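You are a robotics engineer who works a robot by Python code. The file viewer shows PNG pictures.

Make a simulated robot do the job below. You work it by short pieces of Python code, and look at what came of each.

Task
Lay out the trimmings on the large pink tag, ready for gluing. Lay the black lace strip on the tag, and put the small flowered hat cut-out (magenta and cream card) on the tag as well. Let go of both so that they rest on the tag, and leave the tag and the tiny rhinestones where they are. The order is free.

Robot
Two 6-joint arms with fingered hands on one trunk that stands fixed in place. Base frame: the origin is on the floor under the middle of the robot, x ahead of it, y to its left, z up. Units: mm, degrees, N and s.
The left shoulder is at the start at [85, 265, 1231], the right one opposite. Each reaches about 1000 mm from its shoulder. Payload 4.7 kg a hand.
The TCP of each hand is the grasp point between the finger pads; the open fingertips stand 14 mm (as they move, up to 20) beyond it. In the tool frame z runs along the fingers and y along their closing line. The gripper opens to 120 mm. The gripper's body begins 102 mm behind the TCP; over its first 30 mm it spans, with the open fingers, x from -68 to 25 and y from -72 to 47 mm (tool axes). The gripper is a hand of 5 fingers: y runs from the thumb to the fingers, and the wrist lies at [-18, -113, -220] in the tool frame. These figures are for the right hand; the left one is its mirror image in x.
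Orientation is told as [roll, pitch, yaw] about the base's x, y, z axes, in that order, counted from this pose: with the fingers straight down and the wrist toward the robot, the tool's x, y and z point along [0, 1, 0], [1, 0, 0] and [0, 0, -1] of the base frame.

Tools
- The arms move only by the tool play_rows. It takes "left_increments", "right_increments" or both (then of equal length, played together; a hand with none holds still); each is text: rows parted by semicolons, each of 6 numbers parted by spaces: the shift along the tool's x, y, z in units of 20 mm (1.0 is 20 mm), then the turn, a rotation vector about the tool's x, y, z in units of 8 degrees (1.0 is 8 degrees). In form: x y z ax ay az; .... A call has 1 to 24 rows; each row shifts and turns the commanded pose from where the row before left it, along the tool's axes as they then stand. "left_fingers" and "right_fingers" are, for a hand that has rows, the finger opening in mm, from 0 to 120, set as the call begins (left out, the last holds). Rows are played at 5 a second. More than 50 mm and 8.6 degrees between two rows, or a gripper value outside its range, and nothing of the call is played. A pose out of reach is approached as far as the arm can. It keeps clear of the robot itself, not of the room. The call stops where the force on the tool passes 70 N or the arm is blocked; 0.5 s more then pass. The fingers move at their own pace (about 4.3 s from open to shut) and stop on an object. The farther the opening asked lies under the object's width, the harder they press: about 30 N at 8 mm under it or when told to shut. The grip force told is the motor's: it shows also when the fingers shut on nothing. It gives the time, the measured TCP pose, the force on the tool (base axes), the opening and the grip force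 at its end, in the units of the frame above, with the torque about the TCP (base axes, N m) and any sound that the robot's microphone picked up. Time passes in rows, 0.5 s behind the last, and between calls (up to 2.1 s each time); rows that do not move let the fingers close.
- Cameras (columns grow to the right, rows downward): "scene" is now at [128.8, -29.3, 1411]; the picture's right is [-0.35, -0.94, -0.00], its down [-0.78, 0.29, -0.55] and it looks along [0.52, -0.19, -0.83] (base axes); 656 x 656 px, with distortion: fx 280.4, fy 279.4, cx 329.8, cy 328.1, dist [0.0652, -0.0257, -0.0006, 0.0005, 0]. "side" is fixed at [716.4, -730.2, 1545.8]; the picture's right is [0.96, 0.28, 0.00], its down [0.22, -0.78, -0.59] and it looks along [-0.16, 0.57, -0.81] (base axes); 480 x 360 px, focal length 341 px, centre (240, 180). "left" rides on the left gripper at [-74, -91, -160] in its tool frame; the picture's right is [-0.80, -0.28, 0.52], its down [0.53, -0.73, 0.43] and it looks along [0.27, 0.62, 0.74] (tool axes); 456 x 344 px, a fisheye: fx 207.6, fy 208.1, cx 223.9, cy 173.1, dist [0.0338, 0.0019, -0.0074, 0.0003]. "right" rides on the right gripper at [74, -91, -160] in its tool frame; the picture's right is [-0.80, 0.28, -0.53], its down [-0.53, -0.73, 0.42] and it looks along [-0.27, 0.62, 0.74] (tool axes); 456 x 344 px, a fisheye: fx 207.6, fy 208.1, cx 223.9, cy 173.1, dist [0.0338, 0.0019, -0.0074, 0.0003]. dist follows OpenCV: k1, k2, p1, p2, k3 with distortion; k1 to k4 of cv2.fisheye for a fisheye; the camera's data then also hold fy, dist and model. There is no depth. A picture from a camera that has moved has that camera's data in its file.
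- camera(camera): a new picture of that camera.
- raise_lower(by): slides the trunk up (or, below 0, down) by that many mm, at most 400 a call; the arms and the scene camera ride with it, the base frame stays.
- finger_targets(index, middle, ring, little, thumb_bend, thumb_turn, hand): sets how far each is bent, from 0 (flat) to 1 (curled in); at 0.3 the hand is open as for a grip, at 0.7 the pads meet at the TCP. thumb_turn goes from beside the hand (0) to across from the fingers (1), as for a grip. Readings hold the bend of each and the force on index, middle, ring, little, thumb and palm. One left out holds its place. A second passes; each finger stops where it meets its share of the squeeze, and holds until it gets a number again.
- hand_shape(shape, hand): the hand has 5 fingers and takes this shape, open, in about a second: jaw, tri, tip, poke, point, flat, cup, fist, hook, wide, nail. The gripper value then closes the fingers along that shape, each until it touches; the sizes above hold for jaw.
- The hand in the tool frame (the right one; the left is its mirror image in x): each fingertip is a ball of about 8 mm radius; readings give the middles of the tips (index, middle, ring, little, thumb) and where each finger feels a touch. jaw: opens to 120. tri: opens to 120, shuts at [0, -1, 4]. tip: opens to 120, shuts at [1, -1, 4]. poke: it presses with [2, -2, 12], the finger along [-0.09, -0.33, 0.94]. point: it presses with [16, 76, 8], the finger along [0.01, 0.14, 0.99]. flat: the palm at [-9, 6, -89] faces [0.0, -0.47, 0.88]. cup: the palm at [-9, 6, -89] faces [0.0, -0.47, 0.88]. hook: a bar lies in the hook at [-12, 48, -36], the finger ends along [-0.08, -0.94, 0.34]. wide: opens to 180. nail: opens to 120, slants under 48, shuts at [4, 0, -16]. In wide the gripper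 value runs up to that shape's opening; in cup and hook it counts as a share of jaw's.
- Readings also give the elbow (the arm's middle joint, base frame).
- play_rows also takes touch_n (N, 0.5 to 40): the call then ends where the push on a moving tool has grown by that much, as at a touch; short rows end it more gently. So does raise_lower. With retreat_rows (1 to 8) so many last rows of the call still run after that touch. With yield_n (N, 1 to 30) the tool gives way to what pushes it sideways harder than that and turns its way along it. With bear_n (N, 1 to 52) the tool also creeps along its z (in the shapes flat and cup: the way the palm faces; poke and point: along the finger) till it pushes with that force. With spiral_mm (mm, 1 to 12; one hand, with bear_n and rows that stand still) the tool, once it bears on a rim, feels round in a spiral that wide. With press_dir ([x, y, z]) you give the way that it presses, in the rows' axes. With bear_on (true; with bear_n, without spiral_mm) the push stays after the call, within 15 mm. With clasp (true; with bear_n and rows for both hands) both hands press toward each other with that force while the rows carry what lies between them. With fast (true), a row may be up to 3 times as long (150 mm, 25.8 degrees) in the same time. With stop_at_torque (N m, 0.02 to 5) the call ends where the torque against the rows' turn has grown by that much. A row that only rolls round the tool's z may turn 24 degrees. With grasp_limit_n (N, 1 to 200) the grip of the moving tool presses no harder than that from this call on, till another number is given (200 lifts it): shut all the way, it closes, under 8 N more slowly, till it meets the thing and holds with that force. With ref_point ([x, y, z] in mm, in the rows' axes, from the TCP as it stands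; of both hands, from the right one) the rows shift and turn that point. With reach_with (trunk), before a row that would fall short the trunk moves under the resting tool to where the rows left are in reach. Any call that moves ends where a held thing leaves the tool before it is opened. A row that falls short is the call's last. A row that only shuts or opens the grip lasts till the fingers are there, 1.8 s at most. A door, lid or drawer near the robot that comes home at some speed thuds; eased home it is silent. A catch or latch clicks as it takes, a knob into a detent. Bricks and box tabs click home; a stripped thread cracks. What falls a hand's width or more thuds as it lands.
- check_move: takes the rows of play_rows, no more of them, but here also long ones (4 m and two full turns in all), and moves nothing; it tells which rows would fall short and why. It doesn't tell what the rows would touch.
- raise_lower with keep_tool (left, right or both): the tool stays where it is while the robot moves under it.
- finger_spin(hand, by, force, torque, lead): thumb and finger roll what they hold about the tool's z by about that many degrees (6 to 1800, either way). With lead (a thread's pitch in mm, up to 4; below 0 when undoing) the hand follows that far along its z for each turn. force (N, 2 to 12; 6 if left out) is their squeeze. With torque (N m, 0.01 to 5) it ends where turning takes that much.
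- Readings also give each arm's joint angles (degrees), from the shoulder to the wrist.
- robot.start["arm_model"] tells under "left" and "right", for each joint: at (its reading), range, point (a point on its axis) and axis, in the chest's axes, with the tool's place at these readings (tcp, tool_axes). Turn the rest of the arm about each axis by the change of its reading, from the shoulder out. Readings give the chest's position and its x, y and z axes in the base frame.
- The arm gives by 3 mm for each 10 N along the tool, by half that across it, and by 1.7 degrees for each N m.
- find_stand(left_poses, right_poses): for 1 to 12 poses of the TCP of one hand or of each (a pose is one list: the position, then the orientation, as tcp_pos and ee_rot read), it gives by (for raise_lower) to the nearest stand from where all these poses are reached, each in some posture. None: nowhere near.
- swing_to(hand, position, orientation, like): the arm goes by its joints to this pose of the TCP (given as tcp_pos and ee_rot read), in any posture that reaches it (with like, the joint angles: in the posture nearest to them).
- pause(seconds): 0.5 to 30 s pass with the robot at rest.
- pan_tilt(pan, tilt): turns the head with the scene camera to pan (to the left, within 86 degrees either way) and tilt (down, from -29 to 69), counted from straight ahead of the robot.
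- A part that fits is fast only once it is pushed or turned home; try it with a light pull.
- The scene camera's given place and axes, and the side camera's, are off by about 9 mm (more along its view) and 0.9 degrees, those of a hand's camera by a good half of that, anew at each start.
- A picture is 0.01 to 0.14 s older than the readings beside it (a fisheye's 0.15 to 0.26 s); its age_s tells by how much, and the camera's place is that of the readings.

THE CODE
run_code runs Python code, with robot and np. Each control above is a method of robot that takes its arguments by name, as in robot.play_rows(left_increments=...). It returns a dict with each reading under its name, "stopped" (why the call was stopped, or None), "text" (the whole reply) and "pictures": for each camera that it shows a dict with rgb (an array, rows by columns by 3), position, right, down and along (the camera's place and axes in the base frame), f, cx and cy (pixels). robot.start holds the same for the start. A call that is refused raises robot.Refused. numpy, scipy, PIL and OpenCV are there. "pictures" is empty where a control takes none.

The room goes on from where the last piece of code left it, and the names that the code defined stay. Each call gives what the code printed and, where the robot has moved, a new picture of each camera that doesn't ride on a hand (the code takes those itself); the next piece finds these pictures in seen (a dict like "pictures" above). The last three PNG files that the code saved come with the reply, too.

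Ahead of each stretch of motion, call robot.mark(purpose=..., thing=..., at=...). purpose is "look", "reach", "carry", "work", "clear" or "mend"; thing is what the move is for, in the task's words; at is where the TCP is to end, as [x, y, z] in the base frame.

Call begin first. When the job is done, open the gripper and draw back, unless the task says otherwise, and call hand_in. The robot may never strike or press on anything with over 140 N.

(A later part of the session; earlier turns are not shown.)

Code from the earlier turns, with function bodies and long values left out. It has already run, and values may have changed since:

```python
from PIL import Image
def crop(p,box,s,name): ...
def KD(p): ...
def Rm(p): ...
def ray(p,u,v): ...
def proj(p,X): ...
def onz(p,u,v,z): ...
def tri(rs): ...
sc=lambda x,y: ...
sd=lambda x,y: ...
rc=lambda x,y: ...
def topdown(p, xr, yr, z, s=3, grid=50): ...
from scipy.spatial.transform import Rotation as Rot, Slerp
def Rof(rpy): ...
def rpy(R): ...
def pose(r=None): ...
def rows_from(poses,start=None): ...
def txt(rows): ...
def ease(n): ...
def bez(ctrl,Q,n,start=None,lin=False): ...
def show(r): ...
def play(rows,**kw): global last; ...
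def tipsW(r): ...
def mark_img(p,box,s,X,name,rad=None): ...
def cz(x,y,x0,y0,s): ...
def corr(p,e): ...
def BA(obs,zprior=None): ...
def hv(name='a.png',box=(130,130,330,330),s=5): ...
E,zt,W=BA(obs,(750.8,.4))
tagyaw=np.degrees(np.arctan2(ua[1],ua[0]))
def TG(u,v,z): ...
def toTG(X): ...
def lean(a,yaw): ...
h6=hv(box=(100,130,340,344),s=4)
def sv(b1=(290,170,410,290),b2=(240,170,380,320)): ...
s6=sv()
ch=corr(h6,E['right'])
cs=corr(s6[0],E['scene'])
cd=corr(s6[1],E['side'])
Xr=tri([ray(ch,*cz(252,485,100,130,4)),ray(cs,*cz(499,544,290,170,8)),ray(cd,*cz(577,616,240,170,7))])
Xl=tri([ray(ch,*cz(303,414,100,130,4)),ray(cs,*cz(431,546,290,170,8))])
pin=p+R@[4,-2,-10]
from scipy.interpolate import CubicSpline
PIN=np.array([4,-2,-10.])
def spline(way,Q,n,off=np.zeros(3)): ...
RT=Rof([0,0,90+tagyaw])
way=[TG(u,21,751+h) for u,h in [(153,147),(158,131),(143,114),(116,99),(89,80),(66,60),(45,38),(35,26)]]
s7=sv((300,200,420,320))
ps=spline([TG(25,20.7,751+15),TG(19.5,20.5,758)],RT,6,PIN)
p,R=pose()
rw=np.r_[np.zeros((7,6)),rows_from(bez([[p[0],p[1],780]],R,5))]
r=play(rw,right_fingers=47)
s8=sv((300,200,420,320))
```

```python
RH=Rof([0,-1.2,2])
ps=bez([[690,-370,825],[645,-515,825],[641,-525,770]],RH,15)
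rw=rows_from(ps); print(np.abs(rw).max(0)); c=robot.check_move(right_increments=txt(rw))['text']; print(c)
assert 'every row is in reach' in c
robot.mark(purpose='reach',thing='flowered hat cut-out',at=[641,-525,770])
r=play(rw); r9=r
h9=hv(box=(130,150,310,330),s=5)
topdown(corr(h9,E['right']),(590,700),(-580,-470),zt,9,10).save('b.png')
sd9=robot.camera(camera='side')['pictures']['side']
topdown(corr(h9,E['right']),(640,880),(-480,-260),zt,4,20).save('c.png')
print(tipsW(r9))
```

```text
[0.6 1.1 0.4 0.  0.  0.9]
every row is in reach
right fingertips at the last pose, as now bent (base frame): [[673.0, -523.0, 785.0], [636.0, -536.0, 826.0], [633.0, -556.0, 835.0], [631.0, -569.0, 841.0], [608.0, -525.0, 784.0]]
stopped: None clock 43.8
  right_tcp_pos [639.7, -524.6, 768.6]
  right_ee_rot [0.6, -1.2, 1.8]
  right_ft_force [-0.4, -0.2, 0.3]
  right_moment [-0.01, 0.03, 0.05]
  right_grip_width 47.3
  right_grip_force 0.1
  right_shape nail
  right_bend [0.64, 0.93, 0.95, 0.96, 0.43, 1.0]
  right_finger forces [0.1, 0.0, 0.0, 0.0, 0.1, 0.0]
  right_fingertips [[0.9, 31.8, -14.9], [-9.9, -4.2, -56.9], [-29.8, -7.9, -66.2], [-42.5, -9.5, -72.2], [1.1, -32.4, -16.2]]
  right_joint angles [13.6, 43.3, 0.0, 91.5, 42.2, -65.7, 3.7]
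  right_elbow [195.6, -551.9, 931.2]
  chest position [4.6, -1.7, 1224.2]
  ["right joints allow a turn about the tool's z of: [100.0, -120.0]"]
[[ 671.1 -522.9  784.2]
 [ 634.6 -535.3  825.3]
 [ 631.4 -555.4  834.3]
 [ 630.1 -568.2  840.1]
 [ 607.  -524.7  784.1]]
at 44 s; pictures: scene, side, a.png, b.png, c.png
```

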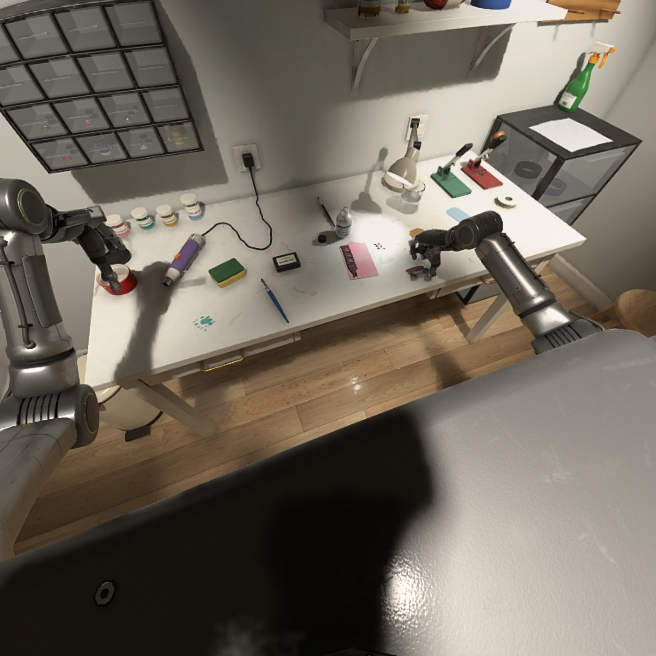

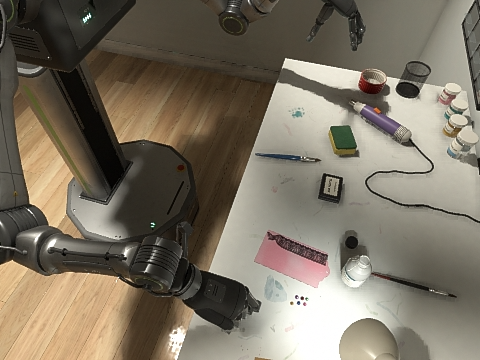

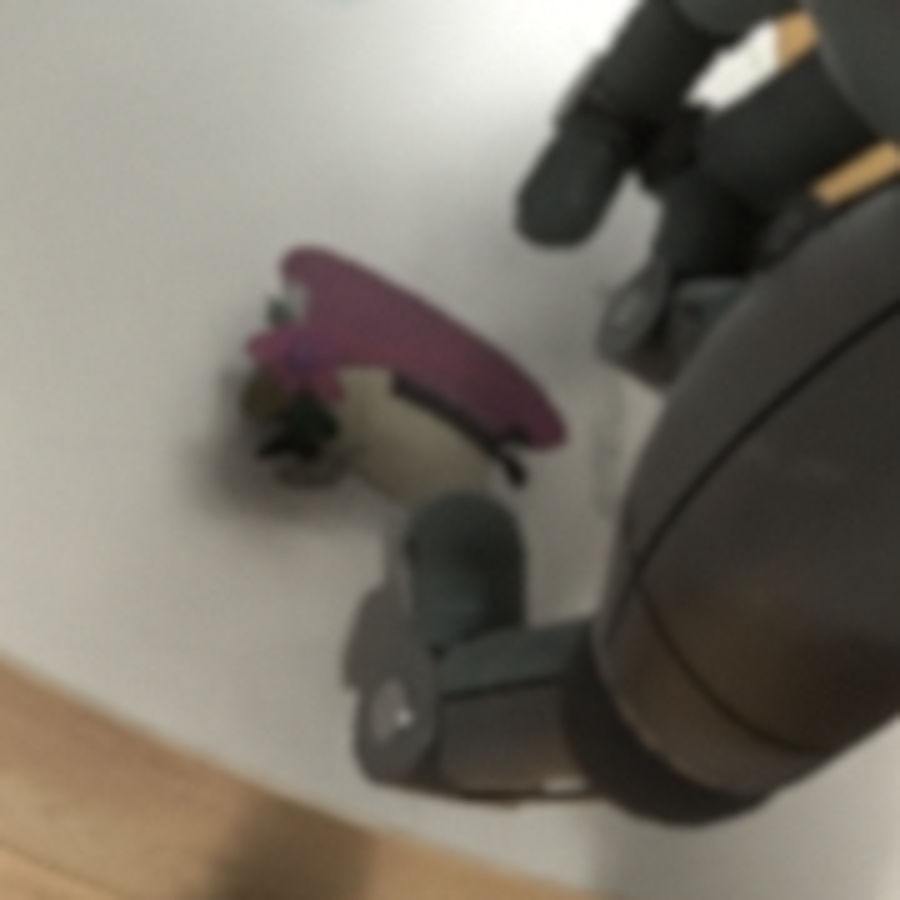

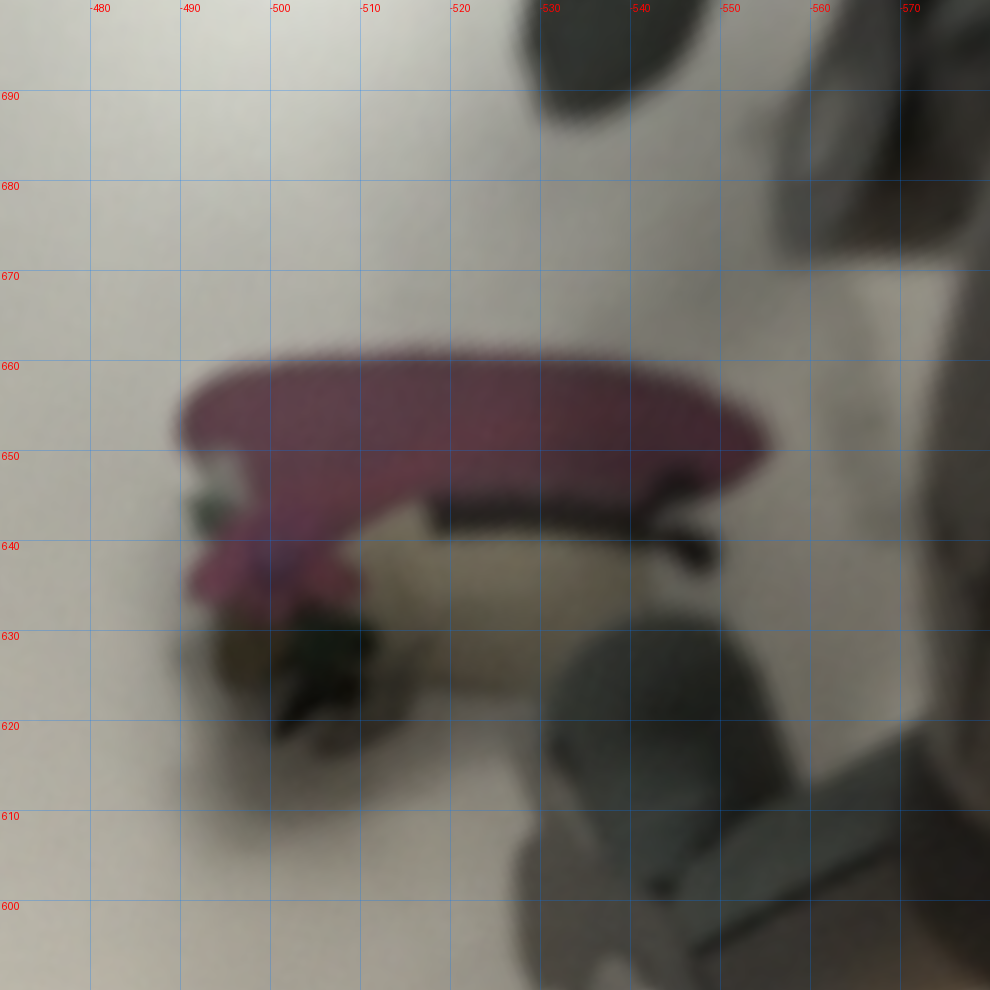

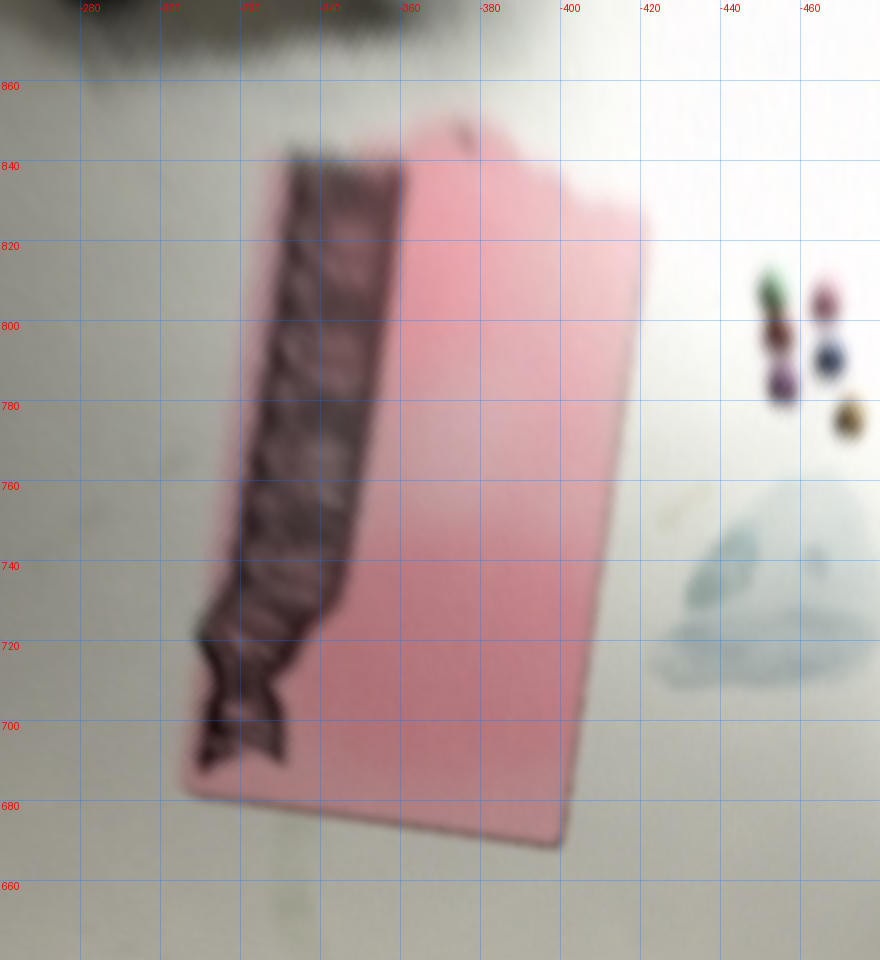

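```python
RH=Rof([0,-1.2,0])
robot.mark(purpose='reach',thing='flowered hat cut-out',at=[642,-527,744])
r=play(rows_from(bez([[642,-527,750]],RH,4)))
p,R=pose()
r=play(rows_from(bez([[642,-527,740]],RH,9,lin=True)),touch_n=2.5)
r=play(np.zeros((4,6)),bear_n=3); r10=r
h10=hv(box=(130,150,310,330),s=5)
topdown(corr(h10,E['right']),(590,700),(-580,-470),zt,9,10).save('b.png')
print(tipsW(r10))
```

```text
stopped: None clock 45.2
  right_tcp_pos [644.0, -527.0, 750.0]
  right_ee_rot [-0.4, -1.0, 0.2]
  right_ft_force [0.5, -0.5, -0.2]
  right_moment [-0.01, 0.02, -0.03]
  right_grip_width 47.3
  right_grip_force 0.0
  right_shape nail
  right_bend [0.64, 0.93, 0.95, 0.96, 0.43, 1.0]
  right_finger forces [0.1, 0.0, 0.1, 0.0, 0.0, 0.0]
  right_fingertips [[0.9, 31.8, -14.9], [-9.9, -4.2, -56.9], [-29.8, -7.9, -66.2], [-42.5, -9.5, -72.2], [1.1, -32.4, -16.2]]
  right_joint angles [13.5, 41.5, 0.0, 89.7, 39.1, -64.5, 3.8]
  right_elbow [198.3, -546.3, 926.0]
  chest position [4.6, -1.6, 1224.2]
  ["right joints allow a turn about the tool's z of: [110.0, -110.0]"]
stopped: stopped in row 9 (right hand): the force on the tool changed by as much as was asked; the commanded pose now lies on the row's line, as far along as the tool got clock 47.4
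  right_tcp_pos [642.3, -527.4, 742.8]
  right_ee_rot [0.0, -1.5, 0.3]
  right_ft_force [-0.8, -0.3, 1.0]
  right_moment [0.0, 0.05, 0.02]
  right_grip_width 47.6
  right_grip_force 0.0
  right_shape nail
  right_bend [0.63, 0.93, 0.95, 0.96, 0.43, 1.0]
  right_finger forces [0.1, 0.0, 0.2, 0.1, 1.2, 0.1]
  right_fingertips [[0.9, 31.8, -14.9], [-9.9, -4.2, -56.9], [-29.8, -7.9, -66.2], [-42.5, -9.5, -72.2], [1.1, -32.4, -16.2]]
  right_touch [None, None, None, None, [1.6, -31.8, -7.6]]
  right_joint angles [13.0, 41.1, 0.0, 89.2, 39.2, -63.1, 3.4]
  right_elbow [193.5, -543.1, 919.2]
  chest position [4.4, -1.5, 1224.1]
  ["right joints allow a turn about the tool's z of: [110.0, -110.0]", "stopped in row 9 (right hand): the force on the tool changed by as much as was asked; the commanded pose now lies on the row's line, as far along as the tool got"]
stopped: None clock 48.4
  right_tcp_pos [642.6, -527.7, 742.5]
  right_ee_rot [0.0, -1.5, 0.3]
  right_ft_force [1.0, -0.7, 1.9]
  right_mean force [-0.12, -0.38, 2.07]
  right_moment [0.03, 0.03, 0.03]
  right_grip_width 47.7
  right_grip_force 0.0
  right_shape nail
  right_bend [0.64, 0.93, 0.95, 0.96, 0.42, 1.0]
  right_finger forces [1.1, 0.0, 0.0, 0.0, 1.6, 0.0]
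  right_fingertips [[0.9, 31.8, -14.9], [-9.9, -4.2, -56.9], [-29.8, -7.9, -66.2], [-42.5, -9.5, -72.2], [1.8, -33.1, -17.3]]
  right_touch [[6.2, 28.0, -6.0], None, None, None, [1.8, -33.4, -6.8]]
  right_joint angles [13.0, 41.1, 0.0, 89.1, 39.3, -62.9, 3.2]
  right_elbow [193.5, -543.1, 919.2]
  chest position [4.3, -1.4, 1224.2]
  ["right joints allow a turn about the tool's z of: [110.0, -110.0]"]
[[ 674.  -526.6  758.2]
 [ 637.  -537.6  799.3]
 [ 633.1 -557.6  808.5]
 [ 631.4 -570.3  814.4]
 [ 609.  -526.1  758.9]]
at 48 s; pictures: scene, side, a.png, b.png
```

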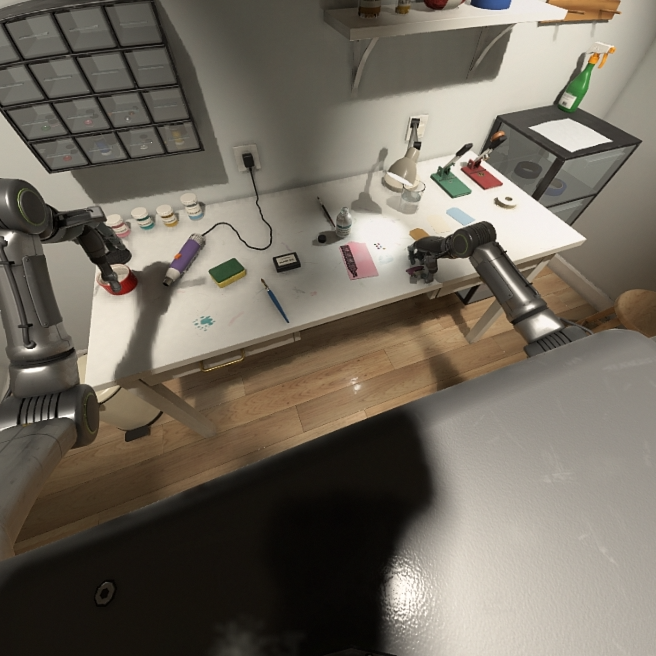

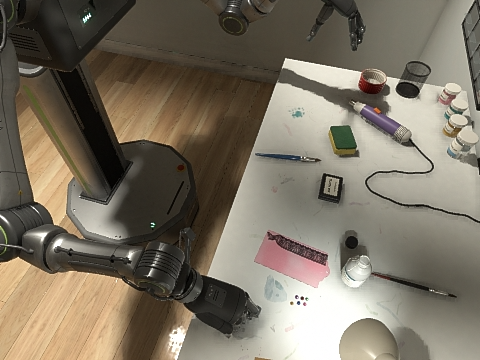

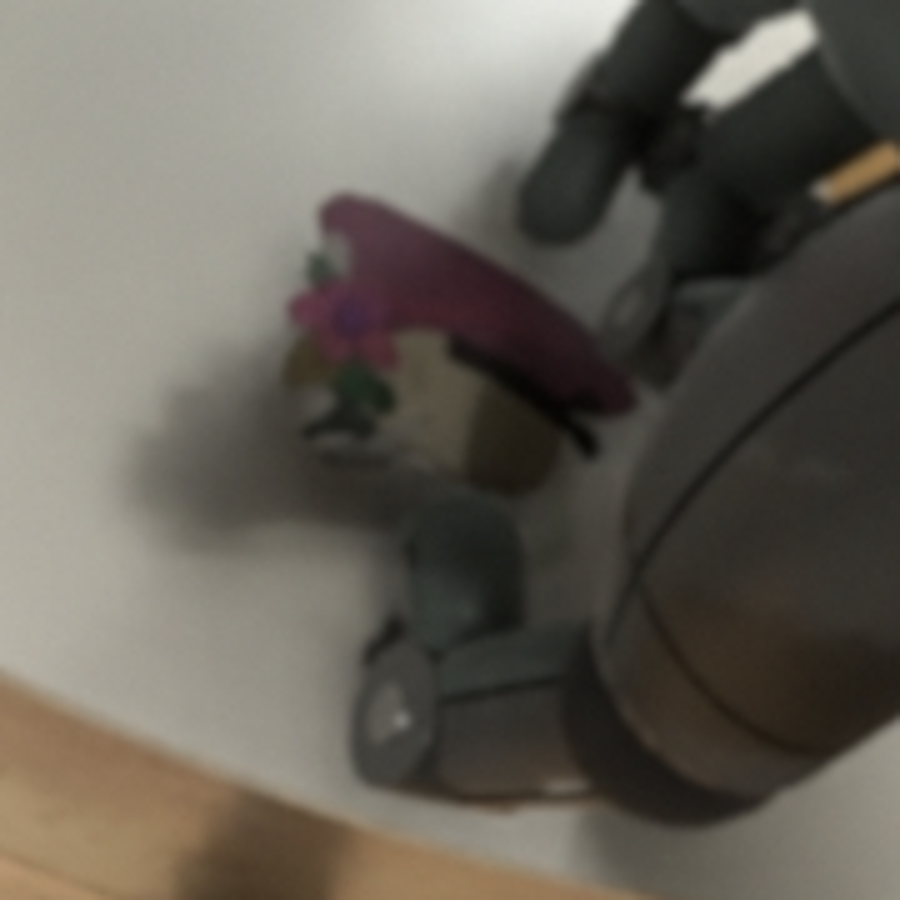

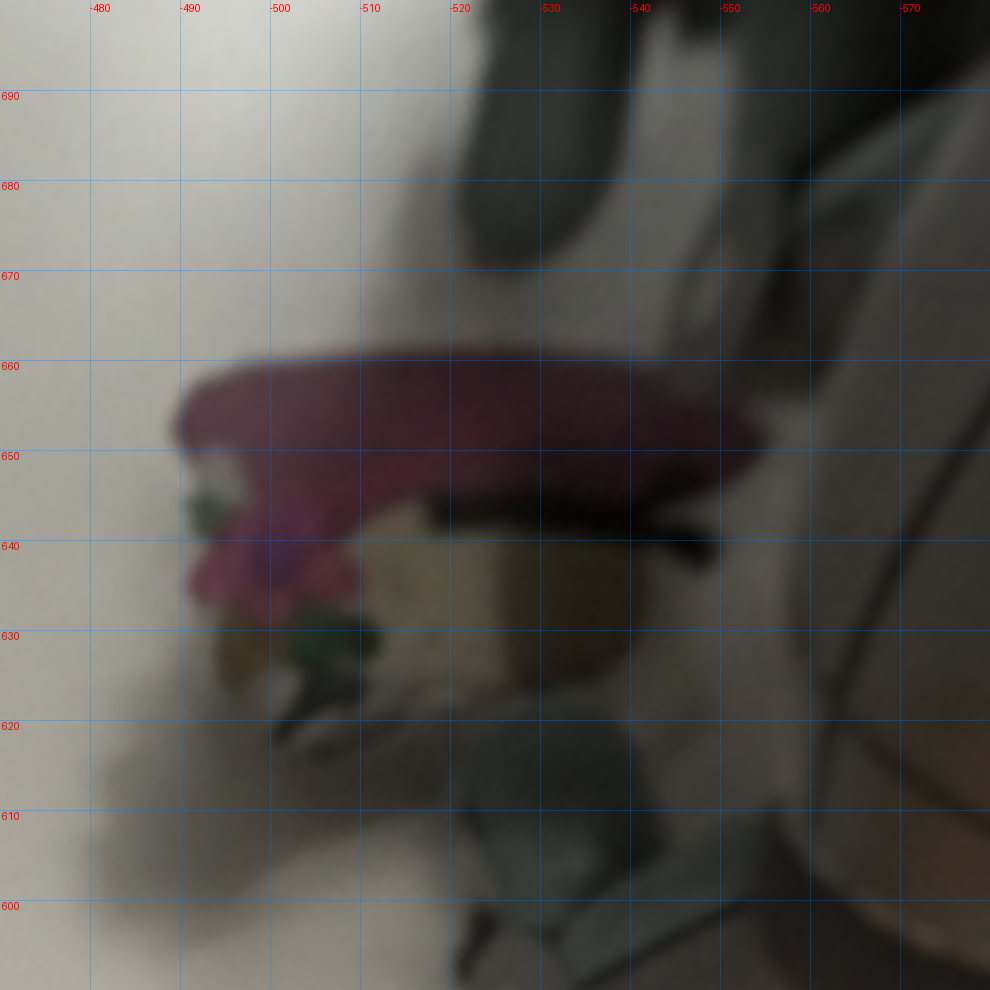

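```python
robot.mark(purpose='reach',thing='flowered hat cut-out',at=[642,-527,743])
r=play(np.zeros((6,6)),bear_n=3,right_fingers=0,grasp_limit_n=5); r11=r
h11=hv(box=(130,150,310,330),s=5)
crop(robot.camera(camera='scene')['pictures']['scene'],(385,235,455,305),12,'b.png')
print(tipsW(r11))
```

```text
stopped: None clock 50.6
  right_tcp_pos [642.0, -527.5, 742.8]
  right_ee_rot [0.0, -1.5, 0.3]
  right_ft_force [-0.8, 0.5, 3.6]
  right_mean force [-0.29, 0.08, 3.57]
  right_moment [-0.02, 0.04, 0.02]
  right_grip_width 31.9
  right_grip_force 5.4
  right_shape nail
  right_bend [0.71, 1.0, 1.0, 1.0, 0.48, 1.0]
  right_finger forces [6.5, 0.0, 0.0, 0.1, 6.6, 0.0]
  right_fingertips [[2.2, 23.9, -14.9], [-9.8, -3.4, -68.3], [-30.0, -7.3, -74.6], [-43.5, -8.5, -82.4], [2.1, -25.2, -15.6]]
  right_touch [[0.0, 19.6, -5.9], None, None, None, [-1.7, -20.7, -7.2]]
  right_joint angles [12.9, 41.2, 0.0, 89.2, 39.3, -63.0, 3.4]
  right_elbow [191.3, -540.1, 922.0]
  chest position [4.3, -1.4, 1224.1]
  ["right joints allow a turn about the tool's z of: [110.0, -110.0]"]
[[ 665.5 -525.2  758.3]
 [ 636.9 -537.3  811. ]
 [ 632.9 -557.5  817.2]
 [ 631.6 -571.1  824.9]
 [ 616.4 -525.5  757.7]]
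at 51 s; pictures: scene, side, a.png, b.png
```

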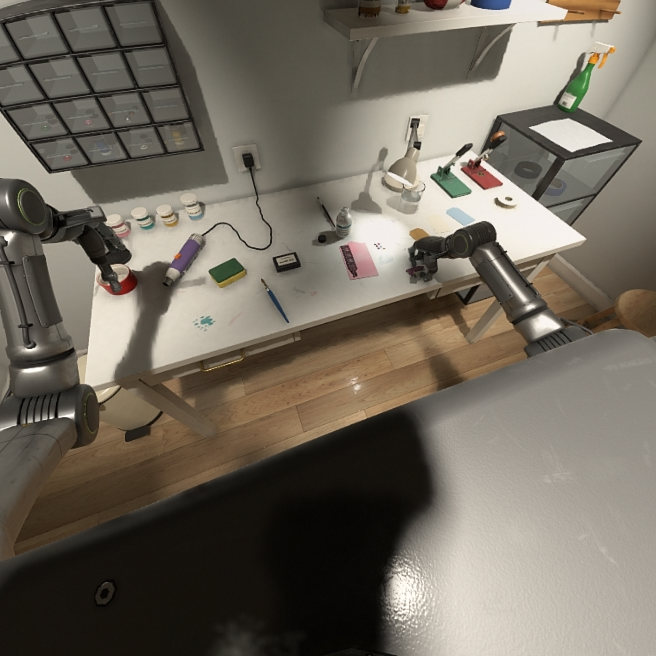

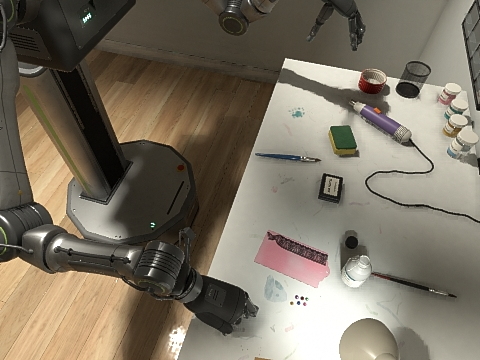

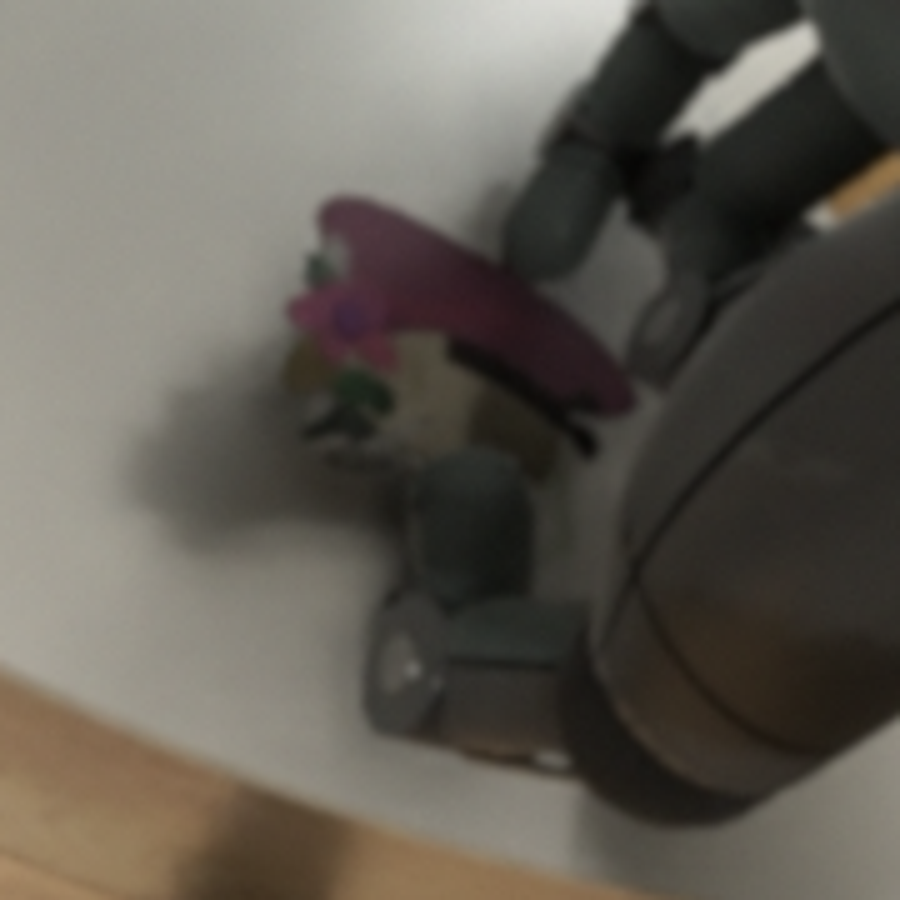

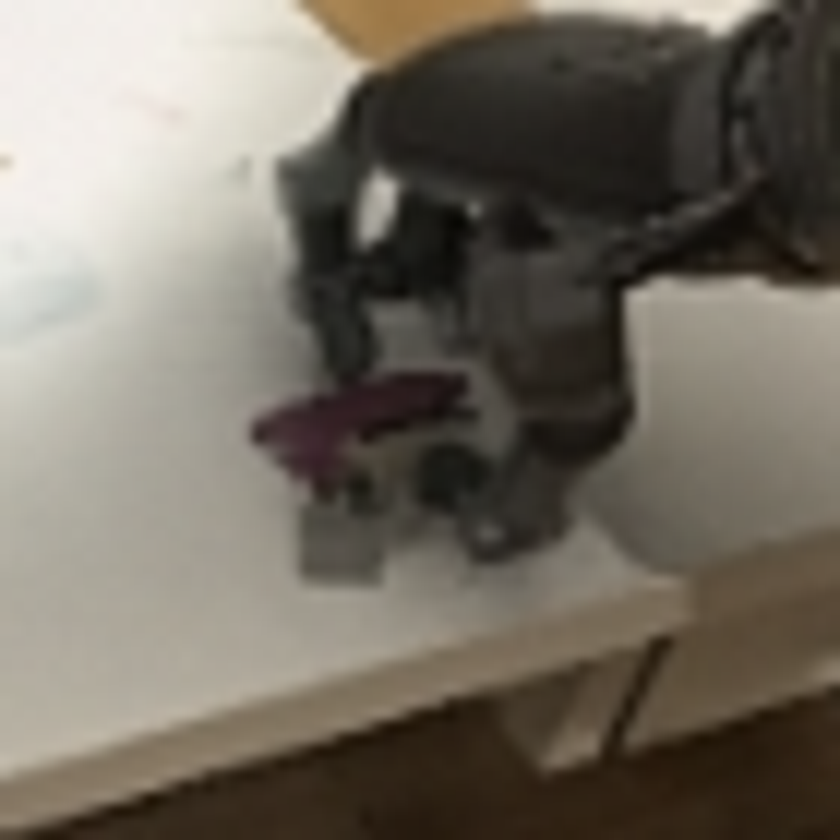

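```python
robot.mark(purpose='carry',thing='flowered hat cut-out',at=[642,-527,767])
p,R=pose()
r=play(rows_from(bez([p+[0,0,24]],R,4))); r12=r
h12=hv(box=(130,150,310,330),s=5)
crop(robot.camera(camera='scene')['pictures']['scene'],(385,235,455,305),12,'b.png')
```

```text
stopped: None clock 52.0
  right_tcp_pos [642.0, -527.5, 765.7]
  right_ee_rot [0.0, -1.5, 0.2]
  right_ft_force [-0.3, 0.1, 0.6]
  right_moment [0.0, 0.01, -0.01]
  right_grip_width 31.6
  right_grip_force 5.1
  right_shape nail
  right_bend [0.71, 1.0, 1.0, 1.0, 0.48, 1.0]
  right_finger forces [4.6, 0.1, 0.1, 0.0, 4.9, 0.0]
  right_fingertips [[2.2, 23.1, -14.2], [-9.8, -3.4, -68.3], [-30.0, -7.3, -74.6], [-43.5, -8.5, -82.4], [2.0, -26.9, -15.4]]
  right_touch [[-0.6, 19.7, -7.0], None, None, None, [-1.7, -20.4, -6.3]]
  right_joint angles [13.4, 42.9, 0.0, 91.6, 40.1, -65.3, 5.3]
  right_elbow [198.4, -550.7, 932.3]
  chest position [4.6, -1.6, 1224.1]
  ["right joints allow a turn about the tool's z of: [100.0, -120.0]"]
at 52 s; pictures: scene, side, a.png, b.png
```

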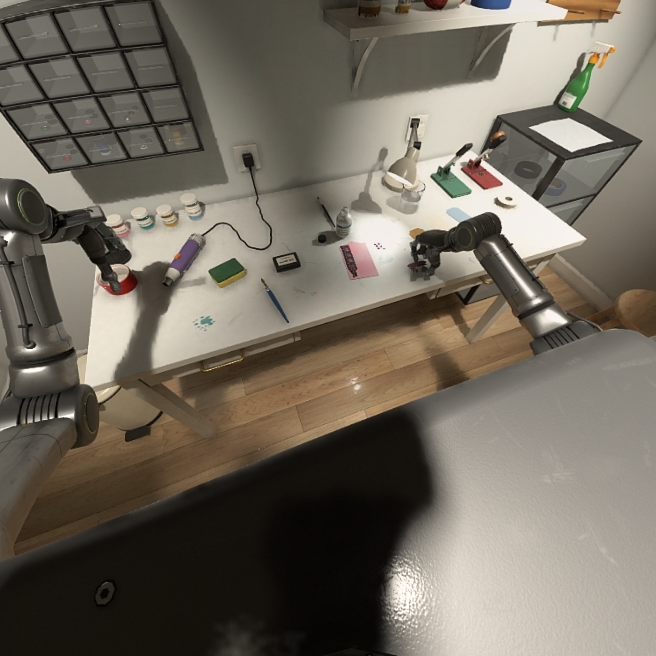

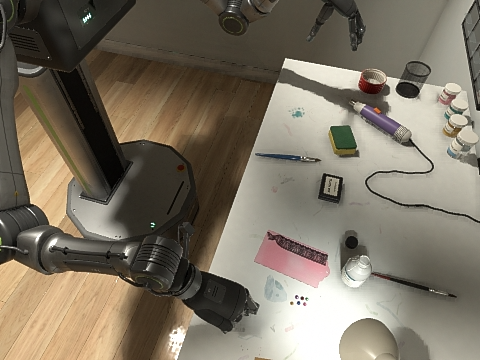

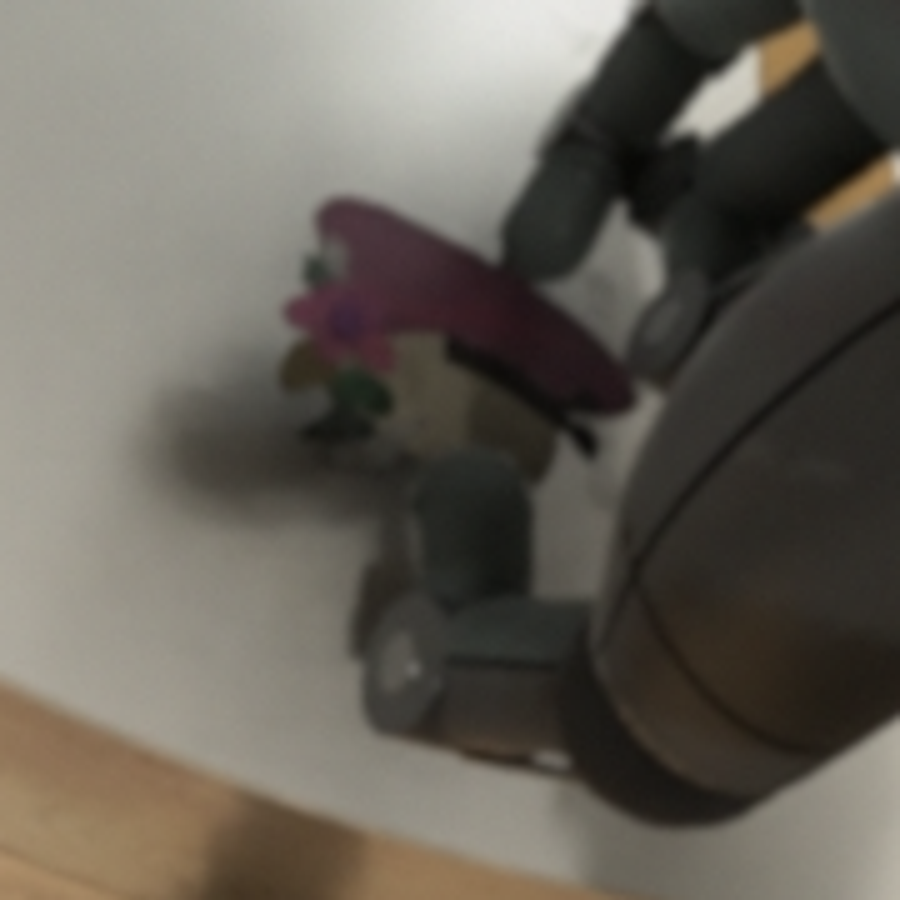

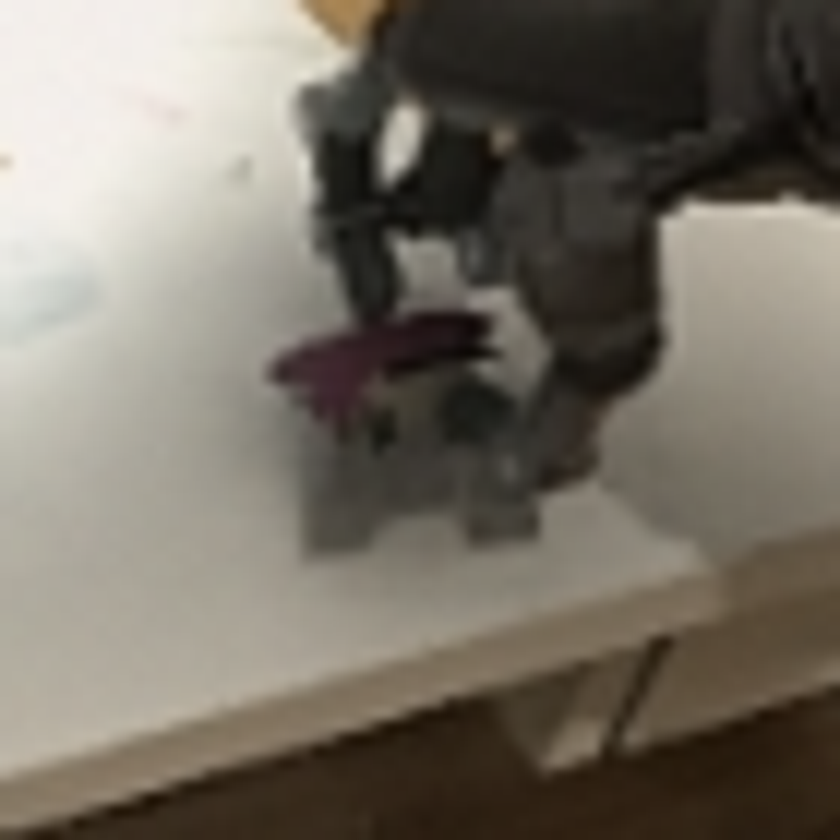

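```python
RP=Rof([0,-1.4,90+tagyaw]); tgt=TG(64,64,753)
ps=bez([[648,-510,790],TG(58,68,795),tgt],RP,17)
rw=rows_from(ps); c=robot.check_move(right_increments=txt(rw))['text']; print(tgt,c)
assert 'every row is in reach' in c
robot.mark(purpose='carry',thing='flowered hat cut-out',at=[float(tgt[0]),float(tgt[1]),744.])
r=play(rw); r13=r
h13=hv(box=(110,130,370,344),s=4)
topdown(corr(h13,E['right']),(660,820),(-440,-280),zt,6,20).save('b.png')
crop(robot.camera(camera='scene')['pictures']['scene'],(325,215,405,295),12,'c.png')
print([toTG(t) for t in tipsW(r13)])
```

```text
[ 736.1 -374.7  753. ] every row is in reach
right fingertips at the last pose, as now bent (base frame): [[738.0, -351.0, 768.0], [746.0, -381.0, 822.0], [766.0, -388.0, 829.0], [778.0, -391.0, 836.0], [731.0, -402.0, 769.0]]
stopped: stopped in row 12 (right hand): the held thing left the tool; the commanded pose is now the measured one clock 54.6
  right_tcp_pos [713.2, -407.3, 779.4]
  right_ee_rot [0.1, -1.3, 56.9]
  right_ft_force [-0.4, 0.5, 0.1]
  right_moment [0.0, -0.01, 0.02]
  right_grip_width 18.1
  right_grip_force 0.0
  right_shape nail
  right_bend [0.73, 0.93, 0.95, 0.96, 0.48, 1.0]
  right_finger forces [0.0, 0.1, 0.0, 0.1, 0.1, 0.0]
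  right_fingertips [[3.1, 15.0, -14.8], [-11.2, -4.5, -56.6], [-29.6, -9.1, -66.5], [-43.3, -9.8, -73.5], [2.1, -21.1, -15.9]]
  right_joint angles [33.8, 34.1, 0.0, 66.3, 64.7, -82.2, -59.0]
  right_elbow [336.8, -478.3, 958.7]
  chest position [6.5, -0.1, 1225.2]
  ["right joints allow a turn about the tool's z of: [160.0, -50.0]", 'stopped in row 12 (right hand): the held thing left the tool; the commanded pose is now the measured one']
[array([49.3, 84.8]), array([ 53.5, 109.5]), array([ 68.1, 121.7]), array([ 80.2, 128.3]), array([ 34.8, 117.9])]
at 55 s; pictures: scene, side, a.png, b.png, c.png
```

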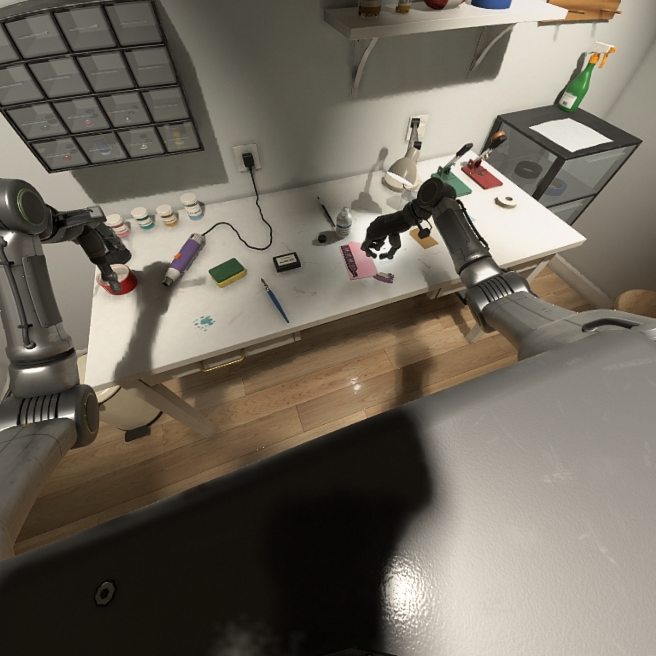

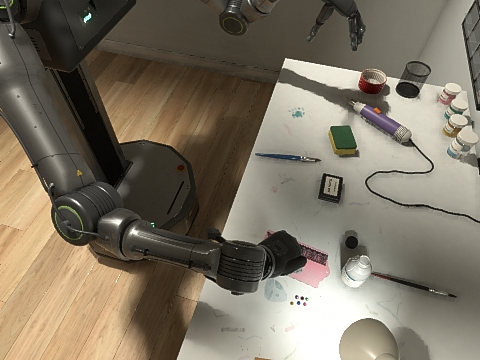

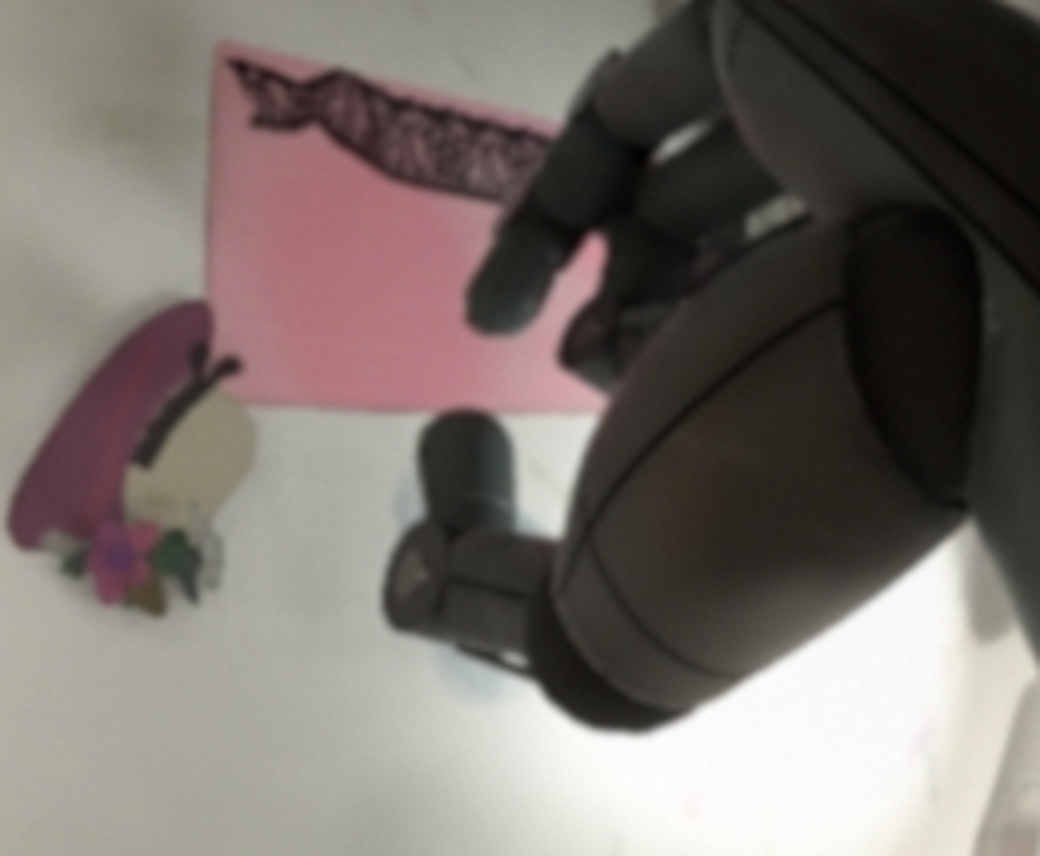

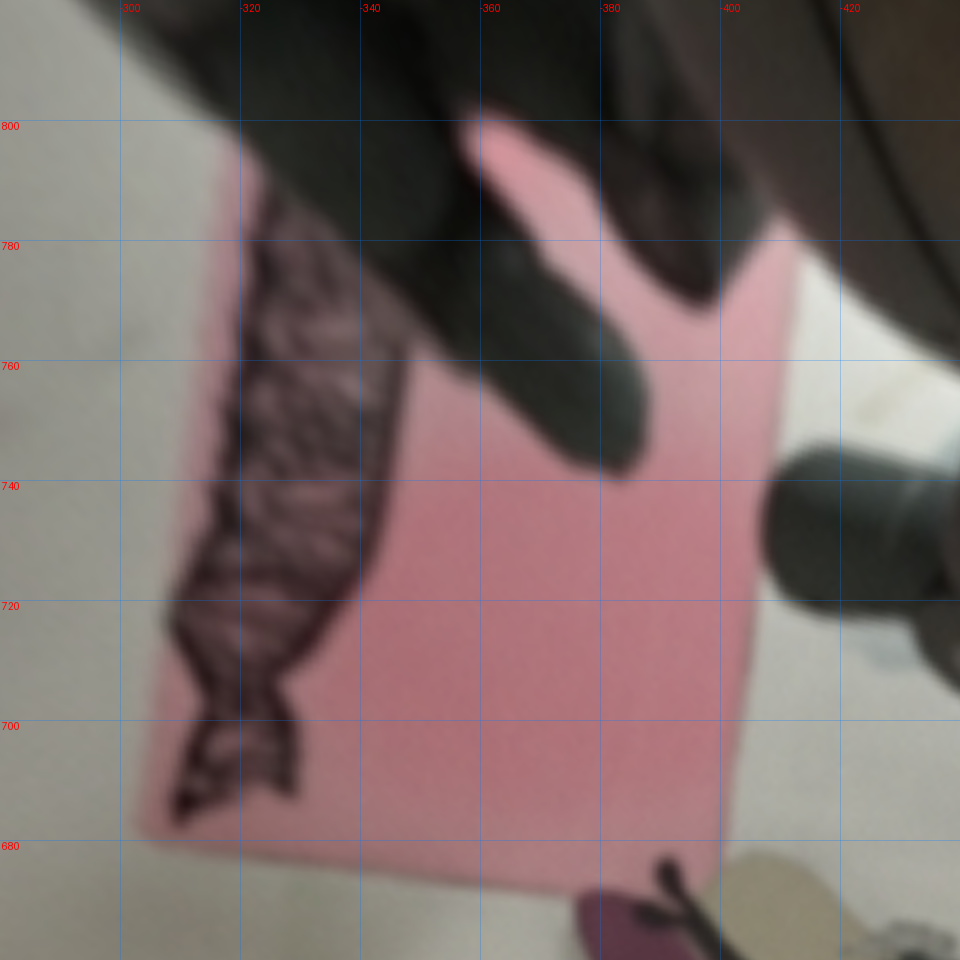

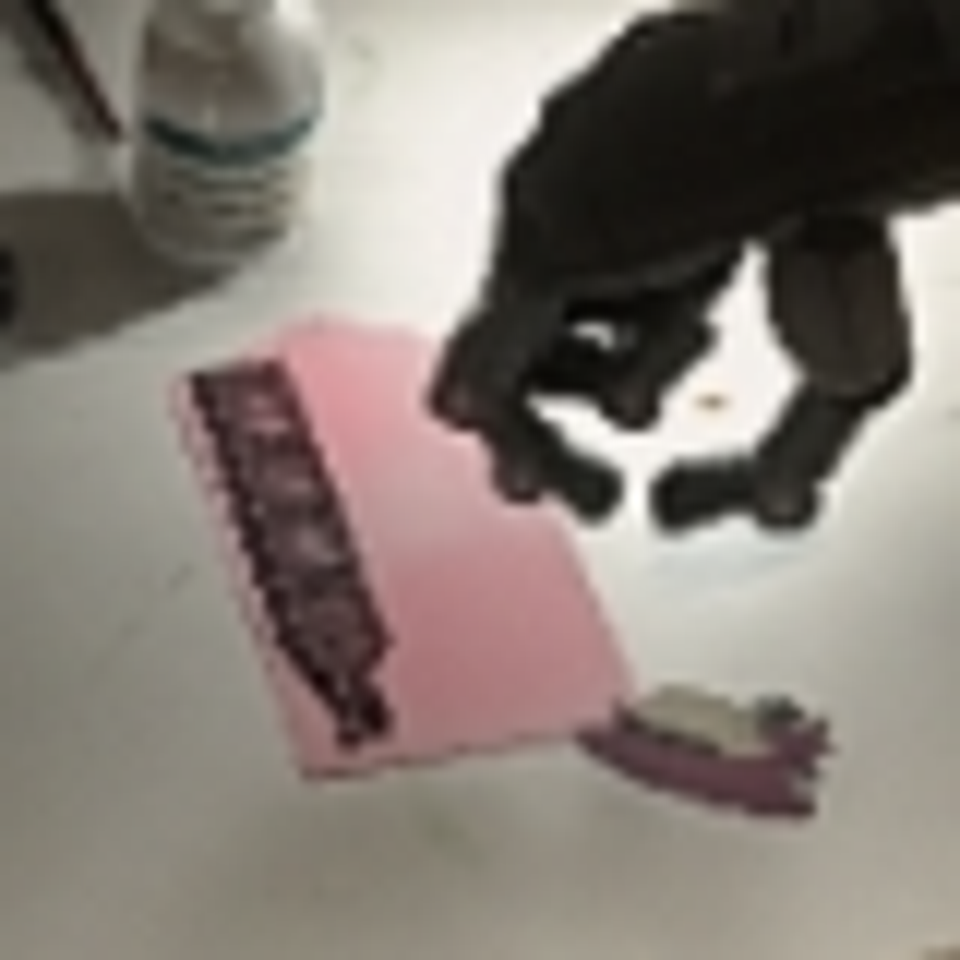

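```python
hs=[robot.camera(camera='right')['pictures']['right'] for _ in range(5)]
h14=dict(hs[0]); h14['rgb']=np.mean([np.array(h['rgb'],float) for h in hs],0)
topdown(corr(h14,E['right']),(595,705),(-465,-355),zt,9,10).save('a.png')
# compare held pictures before/after lift
a=np.array(h11['rgb'])[180:270,175:270]; b=np.array(h12['rgb'])[180:270,175:270]
im=np.concatenate([a,b],1).astype(float); im=255*(im/255)**.6
Image.fromarray(im.astype(np.uint8)).resize((190*8,90*8),Image.BICUBIC).save('b.png')
crop(h14,(100,190,200,295),10,'c.png')
```

```text
at 55 s; pictures: a.png, b.png, c.png
```

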